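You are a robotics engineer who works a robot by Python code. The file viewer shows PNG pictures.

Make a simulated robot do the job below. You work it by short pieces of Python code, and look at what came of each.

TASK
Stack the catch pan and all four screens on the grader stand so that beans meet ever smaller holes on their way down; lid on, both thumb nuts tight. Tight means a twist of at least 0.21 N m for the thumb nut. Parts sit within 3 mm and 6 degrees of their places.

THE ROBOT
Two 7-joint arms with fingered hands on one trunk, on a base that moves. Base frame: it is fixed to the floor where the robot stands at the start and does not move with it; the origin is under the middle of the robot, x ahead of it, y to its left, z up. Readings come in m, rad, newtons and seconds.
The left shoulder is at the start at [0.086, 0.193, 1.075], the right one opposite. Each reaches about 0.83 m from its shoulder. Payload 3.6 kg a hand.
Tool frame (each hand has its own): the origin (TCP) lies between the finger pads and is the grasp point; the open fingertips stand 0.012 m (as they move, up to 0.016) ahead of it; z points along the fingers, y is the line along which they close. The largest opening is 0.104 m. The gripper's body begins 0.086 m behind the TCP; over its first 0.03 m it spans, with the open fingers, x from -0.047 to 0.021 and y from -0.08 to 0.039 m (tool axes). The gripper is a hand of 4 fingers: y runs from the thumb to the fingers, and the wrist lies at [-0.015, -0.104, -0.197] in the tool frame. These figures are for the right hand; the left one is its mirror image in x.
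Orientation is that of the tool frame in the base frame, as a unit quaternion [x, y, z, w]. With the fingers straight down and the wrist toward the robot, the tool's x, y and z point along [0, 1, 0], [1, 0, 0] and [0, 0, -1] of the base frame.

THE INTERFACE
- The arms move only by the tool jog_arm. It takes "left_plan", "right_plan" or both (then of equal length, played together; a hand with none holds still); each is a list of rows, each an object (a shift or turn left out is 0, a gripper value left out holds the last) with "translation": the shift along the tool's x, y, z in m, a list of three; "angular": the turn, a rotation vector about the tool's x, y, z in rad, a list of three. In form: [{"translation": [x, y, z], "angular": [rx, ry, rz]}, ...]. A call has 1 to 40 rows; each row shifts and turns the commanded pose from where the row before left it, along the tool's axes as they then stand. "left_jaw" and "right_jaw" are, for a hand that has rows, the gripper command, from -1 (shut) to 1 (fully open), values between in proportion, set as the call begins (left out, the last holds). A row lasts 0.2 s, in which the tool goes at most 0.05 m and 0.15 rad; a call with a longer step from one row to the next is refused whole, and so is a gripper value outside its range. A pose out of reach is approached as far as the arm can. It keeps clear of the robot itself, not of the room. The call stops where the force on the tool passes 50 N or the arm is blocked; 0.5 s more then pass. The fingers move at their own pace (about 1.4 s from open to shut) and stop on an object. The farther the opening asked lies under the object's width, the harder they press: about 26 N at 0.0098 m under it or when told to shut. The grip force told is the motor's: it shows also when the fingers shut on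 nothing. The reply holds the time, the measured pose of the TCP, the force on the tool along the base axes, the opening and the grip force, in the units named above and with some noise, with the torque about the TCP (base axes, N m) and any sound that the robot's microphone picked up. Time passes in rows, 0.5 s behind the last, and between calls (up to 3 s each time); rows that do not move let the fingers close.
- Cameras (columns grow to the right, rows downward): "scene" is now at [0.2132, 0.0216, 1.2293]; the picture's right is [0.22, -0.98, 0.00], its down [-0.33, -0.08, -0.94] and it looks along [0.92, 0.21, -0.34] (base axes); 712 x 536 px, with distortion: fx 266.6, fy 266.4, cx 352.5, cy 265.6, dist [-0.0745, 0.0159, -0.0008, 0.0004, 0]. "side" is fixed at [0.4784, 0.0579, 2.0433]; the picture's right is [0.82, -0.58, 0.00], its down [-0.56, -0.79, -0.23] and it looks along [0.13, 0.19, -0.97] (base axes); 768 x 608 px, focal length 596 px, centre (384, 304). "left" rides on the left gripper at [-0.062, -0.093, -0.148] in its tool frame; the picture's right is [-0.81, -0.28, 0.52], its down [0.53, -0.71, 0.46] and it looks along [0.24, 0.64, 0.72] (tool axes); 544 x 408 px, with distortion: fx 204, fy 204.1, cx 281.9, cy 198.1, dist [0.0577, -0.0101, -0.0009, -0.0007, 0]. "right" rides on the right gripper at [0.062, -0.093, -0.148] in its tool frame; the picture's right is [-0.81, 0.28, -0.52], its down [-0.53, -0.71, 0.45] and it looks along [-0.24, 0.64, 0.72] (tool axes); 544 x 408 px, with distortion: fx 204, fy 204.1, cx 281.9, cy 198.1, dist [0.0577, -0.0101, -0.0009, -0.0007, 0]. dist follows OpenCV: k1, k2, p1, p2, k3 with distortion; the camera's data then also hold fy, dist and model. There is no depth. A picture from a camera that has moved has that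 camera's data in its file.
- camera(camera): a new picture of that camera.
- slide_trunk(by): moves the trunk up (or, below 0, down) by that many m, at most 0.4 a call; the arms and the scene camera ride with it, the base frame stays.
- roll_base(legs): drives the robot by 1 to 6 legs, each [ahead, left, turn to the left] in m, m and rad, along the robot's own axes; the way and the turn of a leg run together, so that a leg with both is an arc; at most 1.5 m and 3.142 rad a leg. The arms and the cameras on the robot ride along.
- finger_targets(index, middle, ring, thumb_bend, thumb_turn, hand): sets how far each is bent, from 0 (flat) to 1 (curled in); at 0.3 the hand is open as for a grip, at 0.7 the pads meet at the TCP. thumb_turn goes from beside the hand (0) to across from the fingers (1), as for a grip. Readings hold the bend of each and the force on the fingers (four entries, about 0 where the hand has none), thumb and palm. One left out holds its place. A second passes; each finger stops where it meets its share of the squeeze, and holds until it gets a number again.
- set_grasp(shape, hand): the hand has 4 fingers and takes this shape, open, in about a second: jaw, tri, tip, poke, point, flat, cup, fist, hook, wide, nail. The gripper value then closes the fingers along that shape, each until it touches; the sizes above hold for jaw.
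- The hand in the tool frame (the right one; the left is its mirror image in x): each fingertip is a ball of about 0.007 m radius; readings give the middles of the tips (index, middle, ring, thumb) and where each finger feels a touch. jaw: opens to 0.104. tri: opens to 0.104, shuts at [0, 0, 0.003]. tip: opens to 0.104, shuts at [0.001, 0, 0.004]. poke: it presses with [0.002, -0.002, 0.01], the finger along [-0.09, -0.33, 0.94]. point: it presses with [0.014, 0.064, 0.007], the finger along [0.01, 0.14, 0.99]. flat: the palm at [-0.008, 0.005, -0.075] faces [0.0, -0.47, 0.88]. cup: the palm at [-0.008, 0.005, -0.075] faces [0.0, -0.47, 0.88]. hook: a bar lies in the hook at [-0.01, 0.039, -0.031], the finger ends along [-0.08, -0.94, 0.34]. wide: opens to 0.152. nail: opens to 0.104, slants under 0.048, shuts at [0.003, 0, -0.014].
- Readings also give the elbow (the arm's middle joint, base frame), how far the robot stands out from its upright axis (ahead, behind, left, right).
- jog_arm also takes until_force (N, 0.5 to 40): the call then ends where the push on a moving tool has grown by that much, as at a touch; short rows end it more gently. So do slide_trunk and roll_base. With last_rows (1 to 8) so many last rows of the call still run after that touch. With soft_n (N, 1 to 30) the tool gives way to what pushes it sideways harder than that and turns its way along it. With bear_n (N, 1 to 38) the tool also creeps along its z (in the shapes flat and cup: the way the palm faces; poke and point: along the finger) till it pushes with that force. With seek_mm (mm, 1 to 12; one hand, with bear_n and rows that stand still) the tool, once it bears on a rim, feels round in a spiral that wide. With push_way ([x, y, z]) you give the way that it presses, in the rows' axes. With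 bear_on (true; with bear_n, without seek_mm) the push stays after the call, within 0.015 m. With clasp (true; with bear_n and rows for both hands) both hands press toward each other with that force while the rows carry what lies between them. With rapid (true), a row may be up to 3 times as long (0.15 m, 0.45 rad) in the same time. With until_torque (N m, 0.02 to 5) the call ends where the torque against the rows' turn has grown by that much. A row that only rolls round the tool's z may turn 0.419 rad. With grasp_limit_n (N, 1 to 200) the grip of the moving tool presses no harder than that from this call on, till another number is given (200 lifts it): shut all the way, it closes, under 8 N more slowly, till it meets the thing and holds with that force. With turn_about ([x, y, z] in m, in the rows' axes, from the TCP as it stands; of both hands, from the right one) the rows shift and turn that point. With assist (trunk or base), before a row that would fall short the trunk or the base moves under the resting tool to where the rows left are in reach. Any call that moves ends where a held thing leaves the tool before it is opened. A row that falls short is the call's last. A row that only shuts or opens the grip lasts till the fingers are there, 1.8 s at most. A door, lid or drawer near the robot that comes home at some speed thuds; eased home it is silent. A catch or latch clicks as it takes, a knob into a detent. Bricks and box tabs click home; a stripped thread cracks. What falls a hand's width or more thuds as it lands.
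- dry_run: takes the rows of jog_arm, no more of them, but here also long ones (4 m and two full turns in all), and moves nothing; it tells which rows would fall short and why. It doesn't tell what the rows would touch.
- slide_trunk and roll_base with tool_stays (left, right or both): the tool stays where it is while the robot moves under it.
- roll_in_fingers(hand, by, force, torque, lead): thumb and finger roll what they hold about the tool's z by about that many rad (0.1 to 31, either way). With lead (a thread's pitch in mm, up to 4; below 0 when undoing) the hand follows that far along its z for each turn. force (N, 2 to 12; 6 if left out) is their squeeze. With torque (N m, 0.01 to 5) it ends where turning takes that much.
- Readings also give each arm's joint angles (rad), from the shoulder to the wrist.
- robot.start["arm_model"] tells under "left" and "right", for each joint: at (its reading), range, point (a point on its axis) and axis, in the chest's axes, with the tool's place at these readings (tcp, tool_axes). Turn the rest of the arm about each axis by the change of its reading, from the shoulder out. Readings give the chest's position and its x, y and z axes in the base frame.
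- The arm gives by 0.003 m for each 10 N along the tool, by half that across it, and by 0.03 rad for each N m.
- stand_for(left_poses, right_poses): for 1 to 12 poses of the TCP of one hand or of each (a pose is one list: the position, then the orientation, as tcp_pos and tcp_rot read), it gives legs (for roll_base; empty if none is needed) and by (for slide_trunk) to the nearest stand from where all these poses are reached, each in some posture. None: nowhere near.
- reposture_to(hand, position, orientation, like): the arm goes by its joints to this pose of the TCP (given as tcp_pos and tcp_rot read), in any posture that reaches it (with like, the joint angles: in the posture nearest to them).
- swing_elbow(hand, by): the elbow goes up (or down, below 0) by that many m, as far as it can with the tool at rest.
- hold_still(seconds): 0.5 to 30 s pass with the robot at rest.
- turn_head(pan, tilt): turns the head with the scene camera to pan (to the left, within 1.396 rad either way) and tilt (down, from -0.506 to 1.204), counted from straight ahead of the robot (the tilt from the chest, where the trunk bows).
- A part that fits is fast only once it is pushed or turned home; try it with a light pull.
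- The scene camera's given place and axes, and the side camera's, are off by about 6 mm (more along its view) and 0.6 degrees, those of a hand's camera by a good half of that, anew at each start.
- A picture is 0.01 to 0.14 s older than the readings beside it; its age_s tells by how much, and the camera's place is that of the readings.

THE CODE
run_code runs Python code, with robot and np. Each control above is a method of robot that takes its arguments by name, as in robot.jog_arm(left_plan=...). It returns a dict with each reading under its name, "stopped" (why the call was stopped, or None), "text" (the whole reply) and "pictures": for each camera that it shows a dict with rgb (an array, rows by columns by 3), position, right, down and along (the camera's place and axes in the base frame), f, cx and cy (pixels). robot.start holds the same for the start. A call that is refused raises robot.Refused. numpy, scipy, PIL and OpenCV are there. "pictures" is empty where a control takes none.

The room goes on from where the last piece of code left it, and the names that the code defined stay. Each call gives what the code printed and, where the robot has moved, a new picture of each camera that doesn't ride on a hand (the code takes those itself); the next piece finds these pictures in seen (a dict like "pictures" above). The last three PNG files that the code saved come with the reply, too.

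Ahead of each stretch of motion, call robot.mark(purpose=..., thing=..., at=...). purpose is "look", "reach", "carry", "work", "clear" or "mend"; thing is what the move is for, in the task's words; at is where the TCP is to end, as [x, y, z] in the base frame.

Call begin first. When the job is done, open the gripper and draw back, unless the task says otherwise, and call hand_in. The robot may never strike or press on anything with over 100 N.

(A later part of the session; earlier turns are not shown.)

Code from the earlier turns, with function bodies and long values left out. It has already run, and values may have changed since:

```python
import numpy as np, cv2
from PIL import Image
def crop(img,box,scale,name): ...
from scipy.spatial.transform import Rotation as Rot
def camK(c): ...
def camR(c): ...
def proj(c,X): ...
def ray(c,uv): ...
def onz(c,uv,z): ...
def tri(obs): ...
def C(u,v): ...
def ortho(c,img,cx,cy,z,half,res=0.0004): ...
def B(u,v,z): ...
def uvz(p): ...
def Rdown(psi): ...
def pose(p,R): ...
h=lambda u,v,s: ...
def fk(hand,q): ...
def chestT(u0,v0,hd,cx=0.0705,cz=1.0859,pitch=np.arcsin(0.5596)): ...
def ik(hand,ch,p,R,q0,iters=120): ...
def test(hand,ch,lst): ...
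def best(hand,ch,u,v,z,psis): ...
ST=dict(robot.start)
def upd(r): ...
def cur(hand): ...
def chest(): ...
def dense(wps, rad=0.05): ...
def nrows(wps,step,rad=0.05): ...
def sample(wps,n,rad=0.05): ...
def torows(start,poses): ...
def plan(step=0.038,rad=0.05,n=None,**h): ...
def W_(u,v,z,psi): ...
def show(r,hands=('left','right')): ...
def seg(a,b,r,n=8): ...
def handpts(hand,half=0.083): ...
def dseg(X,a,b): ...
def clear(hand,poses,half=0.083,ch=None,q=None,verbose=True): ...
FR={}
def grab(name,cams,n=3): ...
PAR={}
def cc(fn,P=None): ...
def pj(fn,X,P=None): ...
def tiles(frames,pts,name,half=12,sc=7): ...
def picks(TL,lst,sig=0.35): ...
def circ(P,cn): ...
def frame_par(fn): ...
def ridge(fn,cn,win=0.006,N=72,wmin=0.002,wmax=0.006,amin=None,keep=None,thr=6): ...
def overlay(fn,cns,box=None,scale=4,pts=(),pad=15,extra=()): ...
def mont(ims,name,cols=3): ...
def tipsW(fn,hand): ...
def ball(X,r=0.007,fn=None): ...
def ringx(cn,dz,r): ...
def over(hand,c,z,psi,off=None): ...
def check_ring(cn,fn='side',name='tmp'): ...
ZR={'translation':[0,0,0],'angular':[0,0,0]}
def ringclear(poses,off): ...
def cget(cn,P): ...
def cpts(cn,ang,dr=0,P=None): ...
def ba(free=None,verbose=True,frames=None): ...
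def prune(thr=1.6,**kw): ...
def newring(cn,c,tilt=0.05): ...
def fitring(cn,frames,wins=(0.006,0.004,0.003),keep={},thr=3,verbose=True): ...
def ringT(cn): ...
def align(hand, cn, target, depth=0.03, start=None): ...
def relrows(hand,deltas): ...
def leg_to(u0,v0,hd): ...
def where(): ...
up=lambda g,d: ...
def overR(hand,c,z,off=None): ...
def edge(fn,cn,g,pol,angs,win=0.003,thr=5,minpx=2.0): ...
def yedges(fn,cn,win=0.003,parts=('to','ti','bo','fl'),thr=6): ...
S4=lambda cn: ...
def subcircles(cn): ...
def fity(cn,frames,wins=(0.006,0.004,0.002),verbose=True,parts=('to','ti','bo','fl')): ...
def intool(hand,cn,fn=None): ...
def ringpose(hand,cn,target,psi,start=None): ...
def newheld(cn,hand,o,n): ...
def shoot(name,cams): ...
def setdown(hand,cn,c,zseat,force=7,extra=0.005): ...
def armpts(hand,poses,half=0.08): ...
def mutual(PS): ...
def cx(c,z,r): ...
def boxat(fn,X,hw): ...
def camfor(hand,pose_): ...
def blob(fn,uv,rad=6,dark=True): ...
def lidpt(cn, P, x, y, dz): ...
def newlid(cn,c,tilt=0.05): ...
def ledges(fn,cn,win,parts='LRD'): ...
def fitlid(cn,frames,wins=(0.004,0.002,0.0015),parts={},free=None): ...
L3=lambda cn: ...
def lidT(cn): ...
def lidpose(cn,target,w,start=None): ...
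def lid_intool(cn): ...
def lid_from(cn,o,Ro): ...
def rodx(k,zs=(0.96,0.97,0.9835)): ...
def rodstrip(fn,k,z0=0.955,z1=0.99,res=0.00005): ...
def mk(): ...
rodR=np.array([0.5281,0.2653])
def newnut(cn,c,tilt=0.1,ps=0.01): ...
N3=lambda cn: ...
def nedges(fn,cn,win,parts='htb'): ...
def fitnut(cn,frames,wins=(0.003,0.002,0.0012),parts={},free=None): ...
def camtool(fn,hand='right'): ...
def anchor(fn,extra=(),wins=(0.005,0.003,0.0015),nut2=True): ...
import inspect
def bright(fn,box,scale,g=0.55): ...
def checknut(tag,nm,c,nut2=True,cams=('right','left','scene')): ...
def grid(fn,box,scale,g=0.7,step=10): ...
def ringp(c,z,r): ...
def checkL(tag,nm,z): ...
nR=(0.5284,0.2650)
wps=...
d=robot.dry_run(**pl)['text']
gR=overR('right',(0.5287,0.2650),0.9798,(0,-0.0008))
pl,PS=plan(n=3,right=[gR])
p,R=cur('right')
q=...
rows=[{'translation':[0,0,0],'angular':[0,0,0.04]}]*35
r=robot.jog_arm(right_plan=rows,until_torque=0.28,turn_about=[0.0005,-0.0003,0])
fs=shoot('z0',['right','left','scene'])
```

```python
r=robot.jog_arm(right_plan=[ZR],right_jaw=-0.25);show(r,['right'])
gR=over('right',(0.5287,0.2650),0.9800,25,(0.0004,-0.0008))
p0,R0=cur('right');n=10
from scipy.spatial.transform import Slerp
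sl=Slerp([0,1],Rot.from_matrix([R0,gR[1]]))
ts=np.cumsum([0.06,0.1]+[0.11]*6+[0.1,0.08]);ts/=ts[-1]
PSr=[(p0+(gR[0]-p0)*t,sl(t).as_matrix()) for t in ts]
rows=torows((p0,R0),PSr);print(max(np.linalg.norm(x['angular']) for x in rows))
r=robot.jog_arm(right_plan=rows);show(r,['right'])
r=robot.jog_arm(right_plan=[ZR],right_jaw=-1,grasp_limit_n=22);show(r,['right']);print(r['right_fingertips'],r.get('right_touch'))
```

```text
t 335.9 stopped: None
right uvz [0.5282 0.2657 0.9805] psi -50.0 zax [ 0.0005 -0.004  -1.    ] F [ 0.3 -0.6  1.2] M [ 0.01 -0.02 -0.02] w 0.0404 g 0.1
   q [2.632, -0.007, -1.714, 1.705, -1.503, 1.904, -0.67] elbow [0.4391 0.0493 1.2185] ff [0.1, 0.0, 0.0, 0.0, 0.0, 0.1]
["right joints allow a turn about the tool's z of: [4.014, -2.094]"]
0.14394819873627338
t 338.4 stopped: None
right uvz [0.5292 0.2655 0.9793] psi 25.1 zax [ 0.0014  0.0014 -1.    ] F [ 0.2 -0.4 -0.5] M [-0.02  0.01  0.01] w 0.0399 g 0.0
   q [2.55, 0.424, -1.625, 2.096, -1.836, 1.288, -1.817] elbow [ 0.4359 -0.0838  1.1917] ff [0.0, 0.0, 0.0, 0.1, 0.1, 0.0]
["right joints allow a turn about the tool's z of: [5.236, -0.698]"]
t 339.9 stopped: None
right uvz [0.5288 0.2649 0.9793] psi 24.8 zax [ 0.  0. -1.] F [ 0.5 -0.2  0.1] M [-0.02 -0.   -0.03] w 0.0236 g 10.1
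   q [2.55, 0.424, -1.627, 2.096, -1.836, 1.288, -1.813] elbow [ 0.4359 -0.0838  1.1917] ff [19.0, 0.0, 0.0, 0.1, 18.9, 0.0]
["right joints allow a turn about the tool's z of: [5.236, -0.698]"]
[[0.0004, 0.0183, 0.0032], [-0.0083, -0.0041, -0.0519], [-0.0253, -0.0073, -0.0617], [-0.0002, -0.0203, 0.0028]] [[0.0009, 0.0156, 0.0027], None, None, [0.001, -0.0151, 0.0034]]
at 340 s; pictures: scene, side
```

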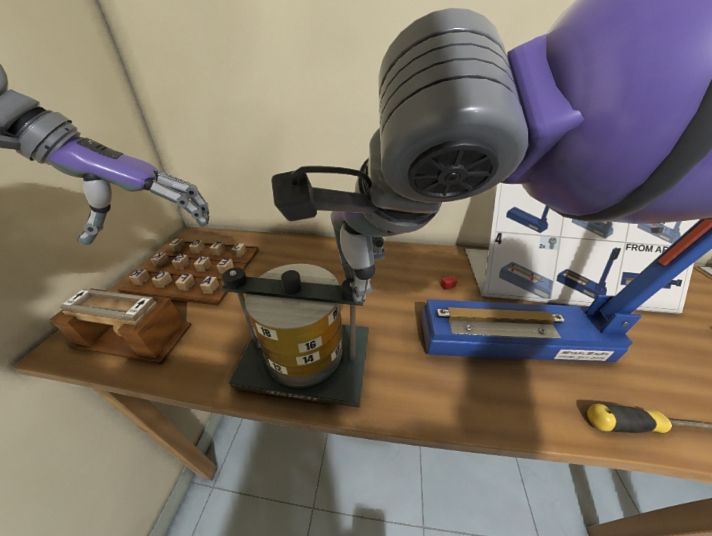

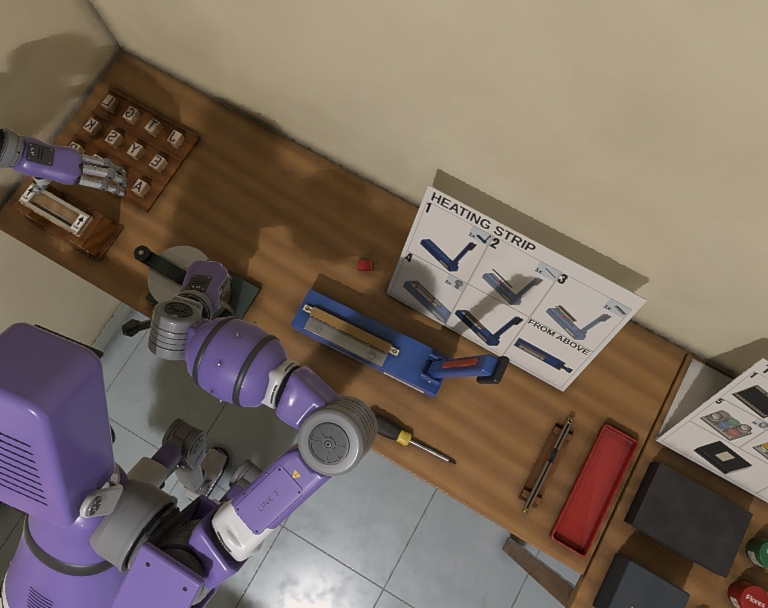

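```python
rows=[{'translation':[0,0,0],'angular':[0,0,0.035]}]*38
r=robot.jog_arm(right_plan=rows,until_torque=0.30,turn_about=[0.0006,-0.0004,0])
show(r,['right']);print(r['right_fingertips'],r.get('right_touch'))
fs=shoot('z1',['right','left','scene'])
mont([bright(fn,boxat(fn,np.array([rodR[0],rodR[1],0.98]),40),6.5) for fn in fs],'a.png',3)
```

```text
t 352.7 stopped: None
right uvz [0.5285 0.2632 0.9791] psi -51.3 zax [-0.0025  0.0037 -1.    ] F [-1.   0.3  0.1] M [-0.02 -0.02  0.23] w 0.022 g 21.8
   q [2.632, -0.002, -1.705, 1.698, -1.494, 1.915, -0.656] elbow [0.4392 0.0471 1.2124] ff [20.6, 0.1, 0.0, 0.0, 20.8, 0.1]
["right joints allow a turn about the tool's z of: [4.014, -2.094]"]
[[0.0012, 0.0178, 0.0038], [-0.0077, -0.0028, -0.0589], [-0.025, -0.0044, -0.0649], [0.002, -0.0195, 0.0023]] [[0.001, 0.0139, 0.0039], None, None, [0.0012, -0.0148, 0.0033]]
at 353 s; pictures: scene, side, a.png
```

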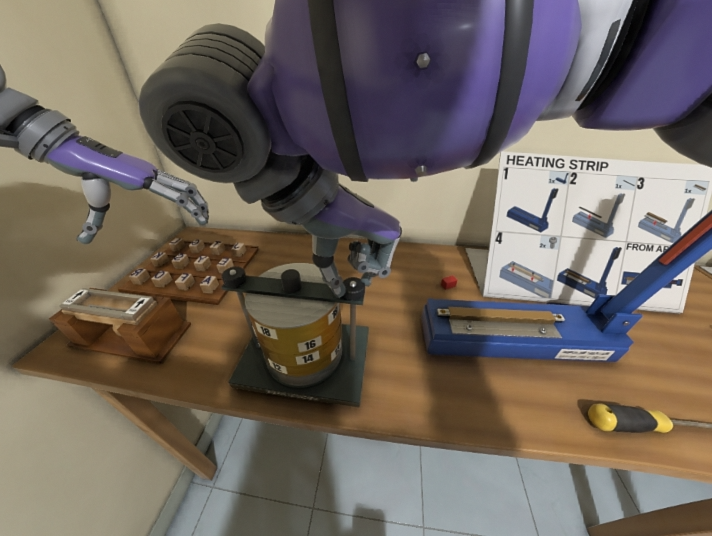

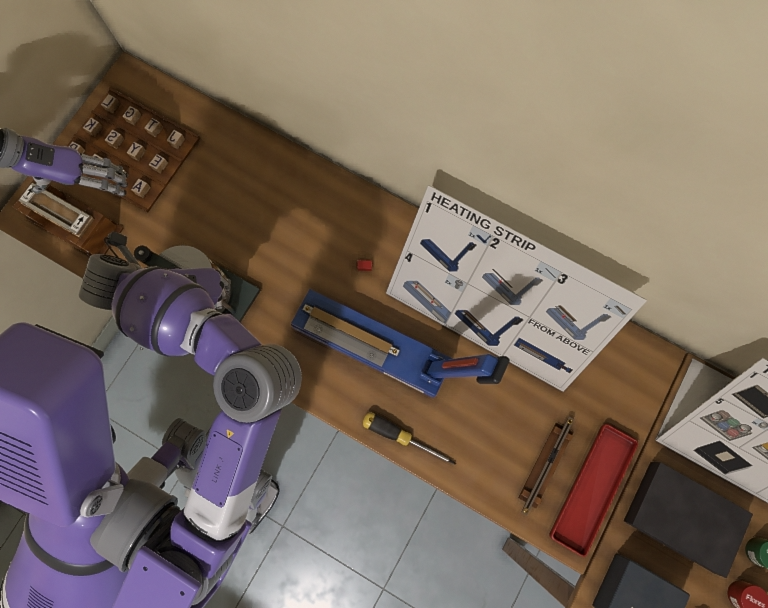

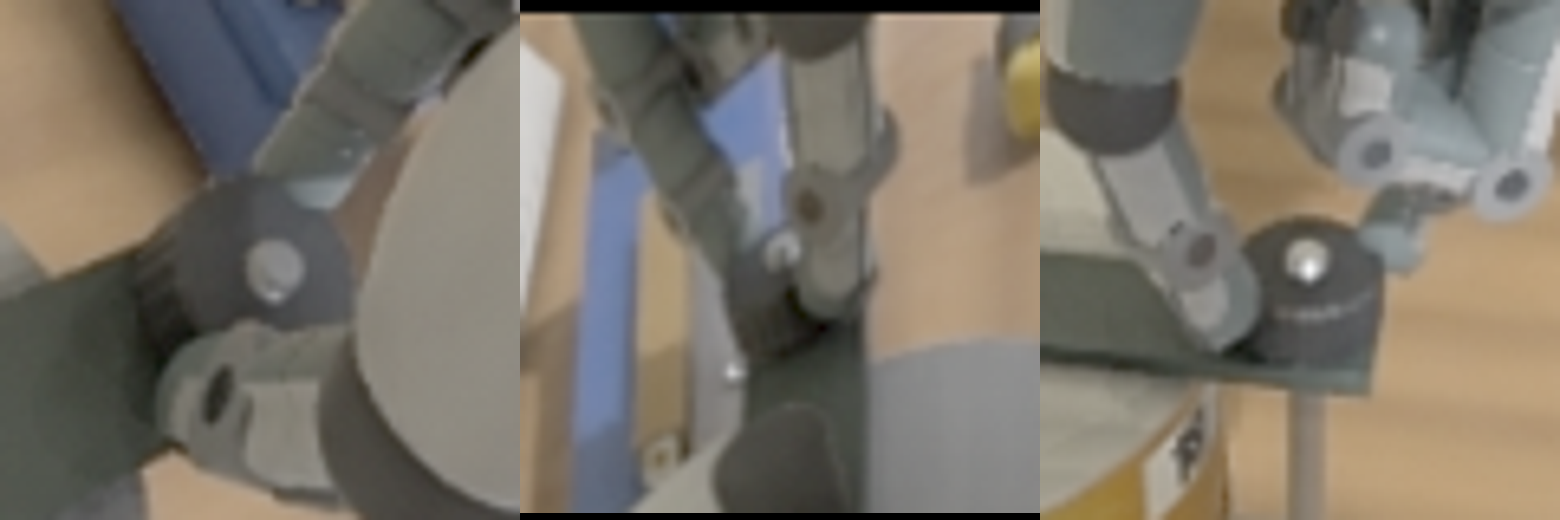

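```python
r=robot.jog_arm(right_plan=[ZR],right_jaw=-0.25)
upd(r)
gR=over('right',(0.5287,0.2650),0.9797,20,(0.0004,-0.0008))
p0,R0=cur('right');sl=Slerp([0,1],Rot.from_matrix([R0,gR[1]]))
PSr=[(p0+(gR[0]-p0)*t,sl(t).as_matrix()) for t in ts]
r=robot.jog_arm(right_plan=torows((p0,R0),PSr));show(r,['right'])
r=robot.jog_arm(right_plan=[ZR],right_jaw=-1,grasp_limit_n=23);show(r,['right']);print(r['right_fingertips'],r.get('right_touch'))
ft=np.array(r['right_fingertips']);mid=(ft[0]+ft[3])/2
rows=[{'translation':[0,0,0],'angular':[0,0,0.035]}]*35
r=robot.jog_arm(right_plan=rows,until_torque=0.30,turn_about=[float(mid[0]),float(mid[1])+0.0006,0])
show(r,['right']);print(r['right_fingertips'],r.get('right_touch'))
fs=shoot('z2',['right','left','scene'])
mont([bright(fn,boxat(fn,np.array([rodR[0],rodR[1],0.98]),40),6.5) for fn in fs],'a.png',3)
```

```text
t 356.7 stopped: None
right uvz [0.5288 0.2659 0.9808] psi 20.1 zax [ 0.0014 -0.0015 -1.    ] F [-0.  -0.3 -0.1] M [-0.    0.02  0.  ] w 0.0387 g 0.0
   q [2.553, 0.393, -1.623, 2.093, -1.848, 1.347, -1.719] elbow [ 0.4346 -0.0728  1.1927] ff [0.0, 0.0, 0.1, 0.0, 0.0, 0.0]
["right joints allow a turn about the tool's z of: [5.236, -0.873]"]
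t 358.2 stopped: None
right uvz [0.5286 0.266  0.9805] psi 20.1 zax [ 0.0014 -0.0015 -1.    ] F [-0.9  1.   0.4] M [ 0.03 -0.01 -0.02] w 0.0233 g 14.6
   q [2.553, 0.393, -1.623, 2.093, -1.85, 1.347, -1.717] elbow [ 0.4346 -0.0728  1.1927] ff [18.7, 0.1, 0.0, 0.0, 20.2, 0.0]
["right joints allow a turn about the tool's z of: [5.236, -0.873]"]
[[0.0019, 0.0184, 0.0039], [-0.0091, -0.004, -0.054], [-0.0254, -0.0058, -0.0615], [0.0015, -0.0196, 0.0035]] [[0.0005, 0.0144, 0.0039], None, None, [0.0012, -0.0153, 0.0025]]
t 362.9 stopped: stopped in row 15 (right hand): the torque grew by the amount asked; the commanded pose is now the measured one
right uvz [0.5286 0.2652 0.9797] psi -6.8 zax [ 0.007   0.0039 -1.    ] F [ 0.3 -2.1  0.4] M [ 0.01 -0.02  0.29] w 0.0228 g 23.1
   q [2.606, 0.232, -1.662, 2.019, -1.791, 1.6, -1.25] elbow [ 0.4411 -0.0262  1.2094] ff [22.5, 0.0, 0.1, 0.0, 22.6, 0.0]
["right joints allow a turn about the tool's z of: [4.712, -1.396]", 'stopped in row 15 (right hand): the torque grew by the amount asked; the commanded pose is now the measured one']
[[0.0025, 0.0178, 0.0043], [-0.0094, -0.0029, -0.0595], [-0.0248, -0.0038, -0.0665], [0.0015, -0.0196, 0.0035]] [[0.0023, 0.0141, 0.0035], None, None, [0.0019, -0.0149, 0.0032]]
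at 363 s; pictures: scene, side, a.png
```

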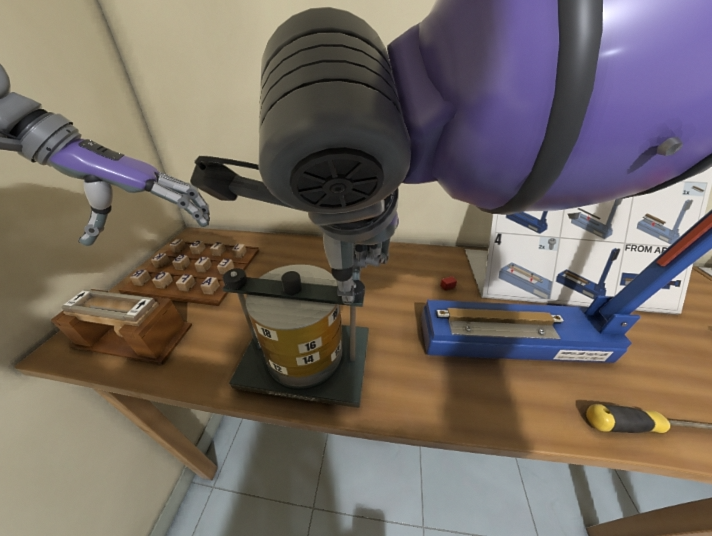

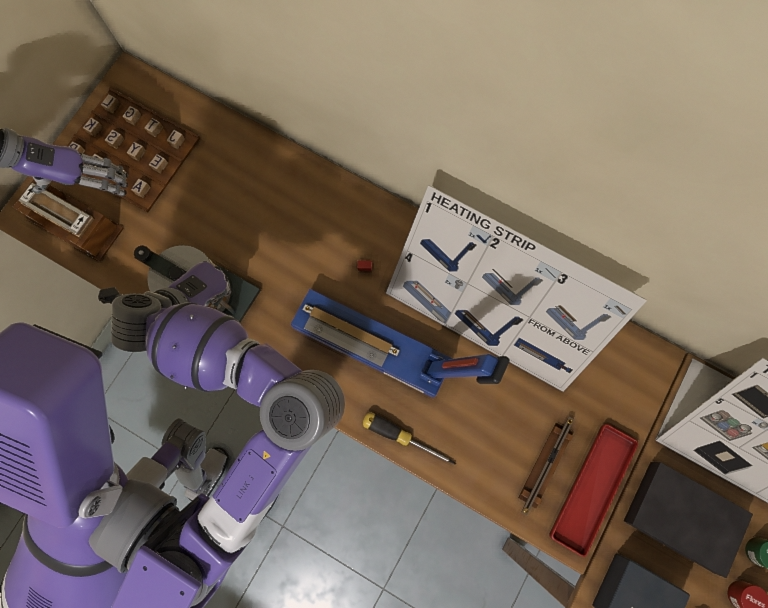

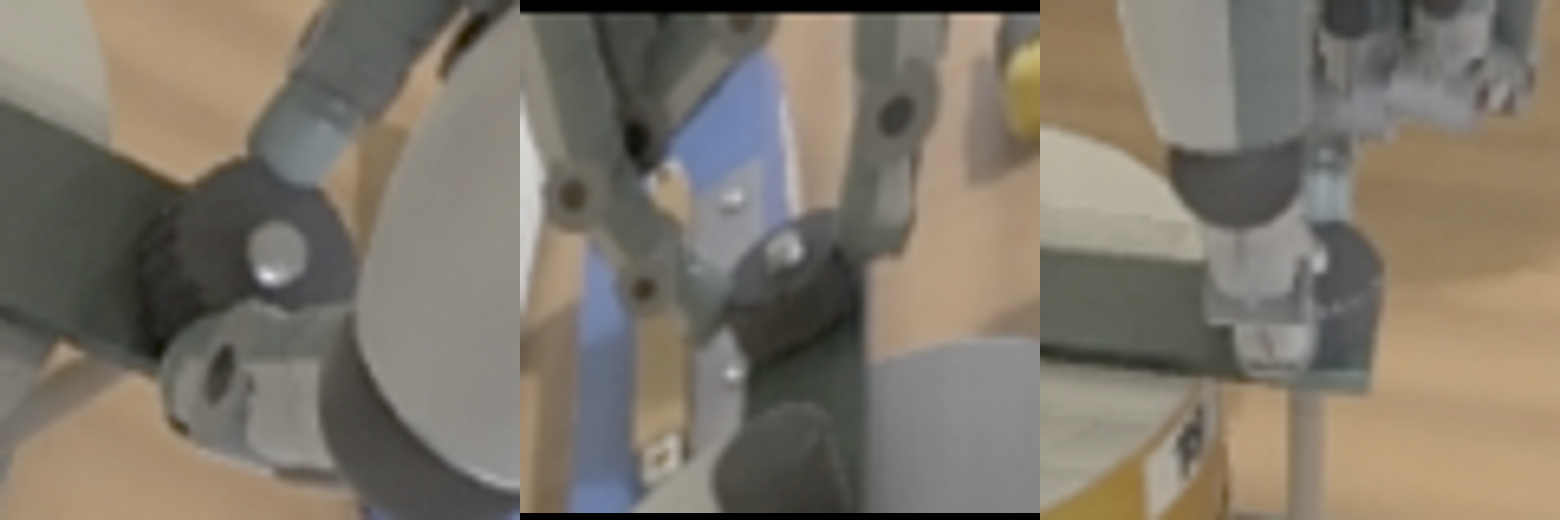

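```python
gC=W_(0.51,0.15,1.06,-10)
robot.mark(purpose='clear',thing='first thumb nut',at=[float(x) for x in gC[0]])
wps=[up(cur('right'),0.035),W_(0.52,0.215,1.05,-8),gC]
pl,PS=plan(step=0.03,right=wps);clear('right',PS['right'],half=0.06)
d=robot.dry_run(**pl)['text'];print(d[:40]);assert d.startswith('every row')
r=robot.jog_arm(right_plan=[ZR],right_jaw=-0.15);upd(r)
pl,PS=plan(step=0.03,right=[up(cur('right'),0.035)]+wps[1:])
r=robot.jog_arm(right_jaw=1,grasp_limit_n=200,**pl);show(r)
fs=shoot('z3',['right','left','scene','side'])
bright('z3_scene',(205,240,385,420),6,0.75).save('a.png')
mont([Image.fromarray(FR[f]['rgb']) for f in fs[:2]],'b.png')
```

```text
right margin (np.float64(0.23), 7, np.int64(6)) q [ 2.67  0.6  -1.44  2.18 -1.63  1.78 -1.43] elbow [ 0.4  -0.13  1.22] {('rodR', 'hand'): (0.048, 0, 27), ('barR', 'hand'): (0.048, 0, 27)}
every row is in reach
right fingertips a
t 366.5 stopped: None
left uvz [0.5686 0.5794 1.0001] psi -59.6 zax [-0.0062  0.0037 -1.    ] F [ 0.1  0.3 -0.2] M [-0.   -0.03 -0.01] w 0.144 g 0.0
   q [-0.276, 1.82, 1.093, 1.536, 2.204, -1.354, -0.848] elbow [0.2466 0.7034 1.1331] ff [0.0, 0.0, 0.0, 0.1, 0.0, 0.0]
right uvz [0.5102 0.1519 1.0599] psi -9.7 zax [ 0.0009 -0.0018 -1.    ] F [-0.   0.4 -0.3] M [-0.03  0.01  0.  ] w 0.0998 g 0.0
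   q [2.735, 0.602, -1.501, 2.176, -1.602, 1.73, -1.438] elbow [ 0.3896 -0.1332  1.2258] ff [0.0, 0.0, 0.1, 0.0, 0.0, 0.1]
["right joints allow a turn about the tool's z of: [1.571, -1.222]"]
at 366 s; pictures: scene, side, a.png, b.png
```

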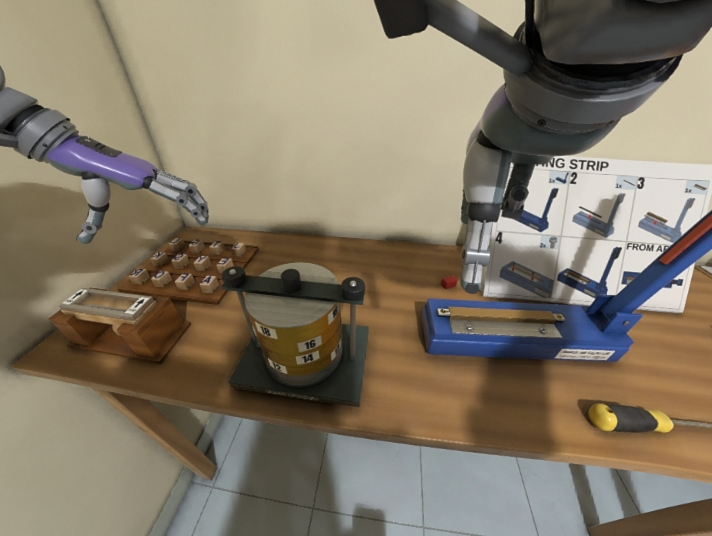

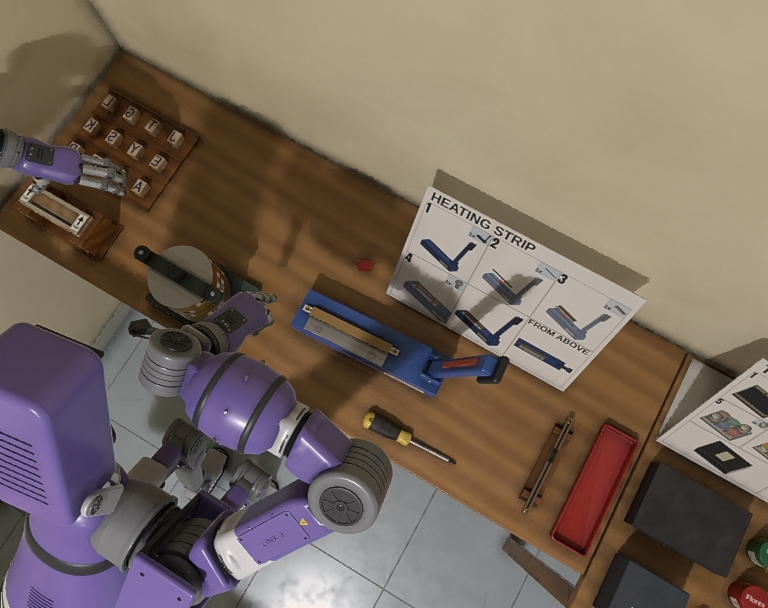

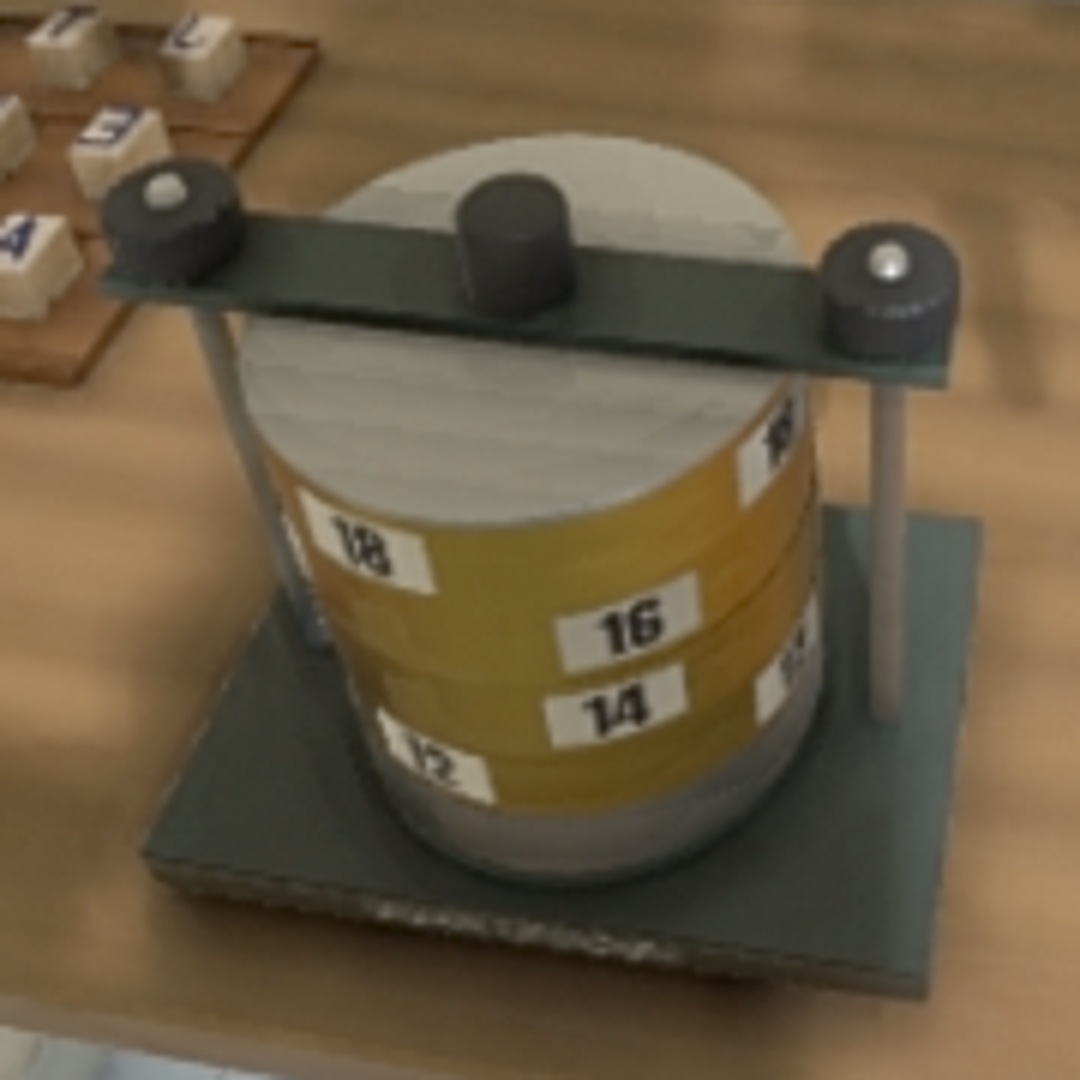

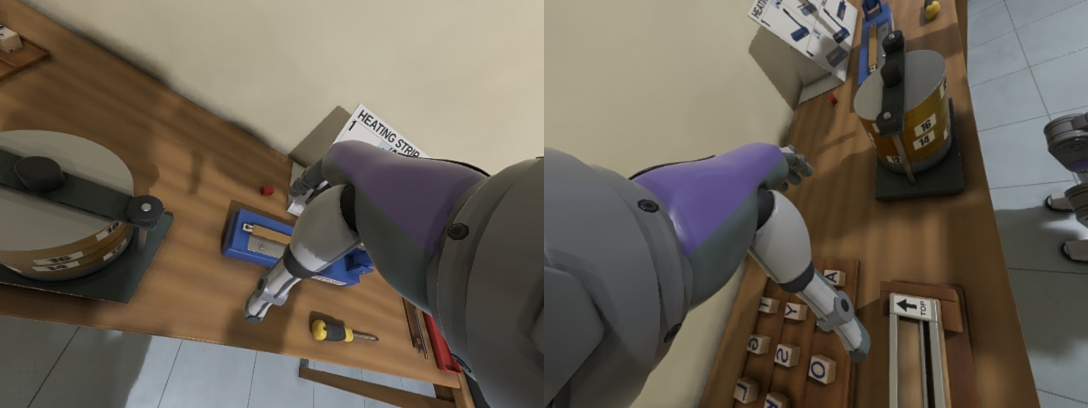

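```python
f3=['z3_right','z3_left','z3_scene']
newlid('lid7',list(PAR['c_lid6'])) if len(inspect.signature(newlid).parameters)>=2 else None
fitlid('lid7',f3,(0.003,0.002,0.0015),parts={f:'D' for f in f3})
print('before',PAR['c_lid6'])
for fn in f3: anchor(fn,nut2=False)
newnut('n1f',[0.529,0.2648,0.9803,0,0],0.003);fitnut('n1f',f3,parts={f:'t' for f in f3})
newnut('n2i',[0.528,0.426,0.9803,0,0],0.003);fitnut('n2i',f3[1:],parts={f:'t' for f in f3})
s0=robot.start['pictures']['side']['rgb'];s1=FR['z3_side']['rgb']
mont([Image.fromarray(s0),Image.fromarray(s1)],'a.png',2)
mont([bright(t+'_left',(290,0,430,205),4,0.7) for t in('x5','z3')],'b.png',2)
```

```text
lid7 [ 0.5276  0.3455  0.9668  0.0007 -0.0057 -0.0028] {'z3_right:D': (0.3, 32), 'z3_left:D': (0.5, 41), 'z3_scene:D': (0.4, 46)}
   holes [0.5278 0.4255 0.9664] [0.5274 0.2655 0.9673]
before [ 0.5277  0.3447  0.9671  0.0083 -0.0058 -0.0028]
z3_right [ 0.0009  0.0002 -0.0004 -0.0007 -0.     -0.0005] {'lid7:D': (0.7, 32), 'lid6:D': (0.6, 33), 'lid6:E': (0.6, 16)}
z3_left [-0.0001  0.0002 -0.0002 -0.0001 -0.0006  0.0005] {'lid7:D': (0.5, 41), 'lid6:D': (0.6, 41), 'lid6:E': (0.4, 25)}
z3_scene [ 0.0002 -0.0005 -0.0011  0.0005 -0.0009  0.0013] {'lid7:D': (0.6, 46), 'lid6:D': (0.6, 45), 'lid6:E': (0.6, 28)}
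n1f [ 0.529   0.2649  0.9809  0.0003 -0.0007] bottom [0.529  0.2649 0.9674] {'z3_right:t': (0.2, 18), 'z3_left:t': (0.6, 23), 'z3_scene:t': (0.3, 24)}
n2i [0.5278 0.4257 0.9807 0.0001 0.0001] bottom [0.5278 0.4257 0.9672] {'z3_left:t': (0.2, 10), 'z3_scene:t': (0.5, 24)}
at 366 s; pictures: a.png, b.png
```

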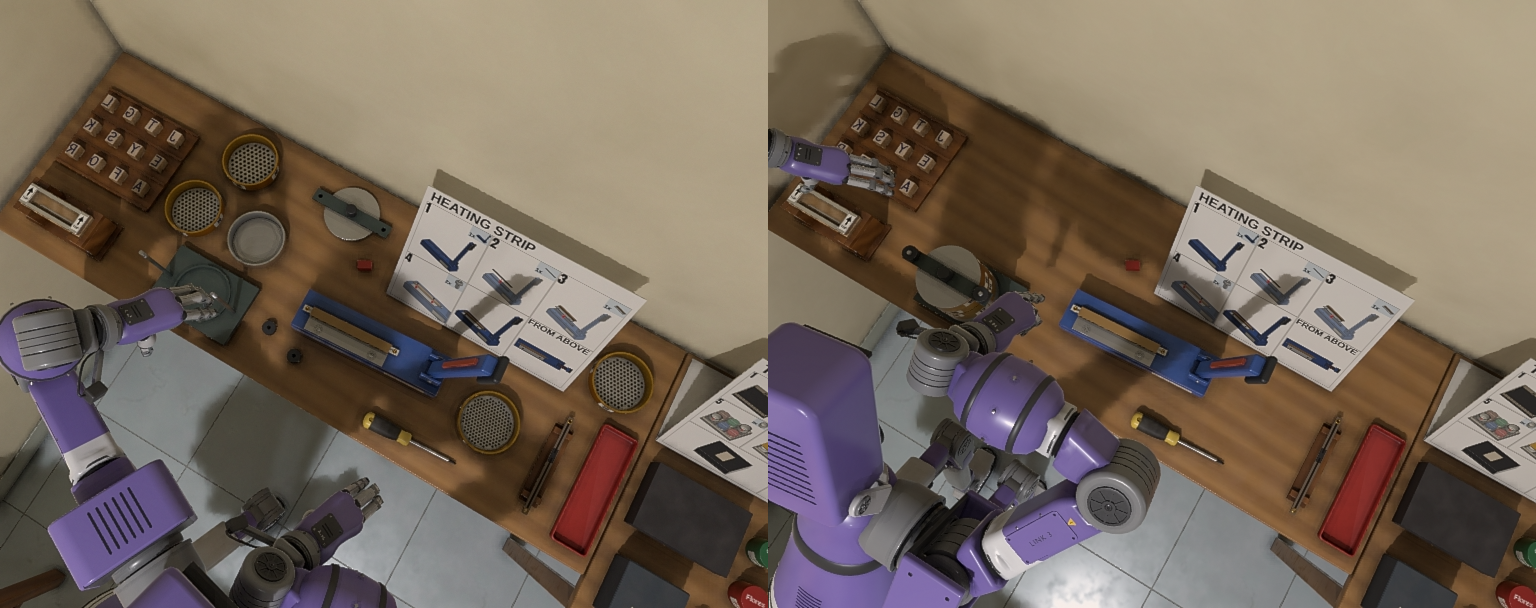

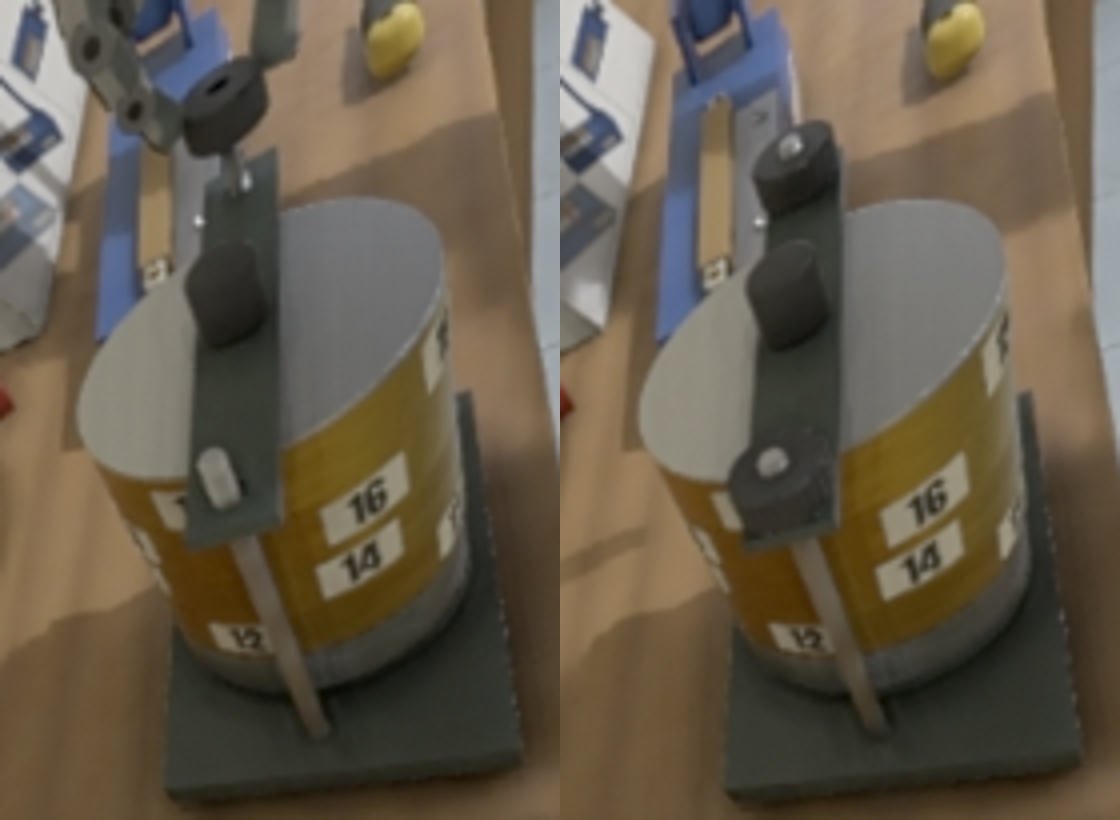

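Request:
hand_in()

```text
Handed in.
```

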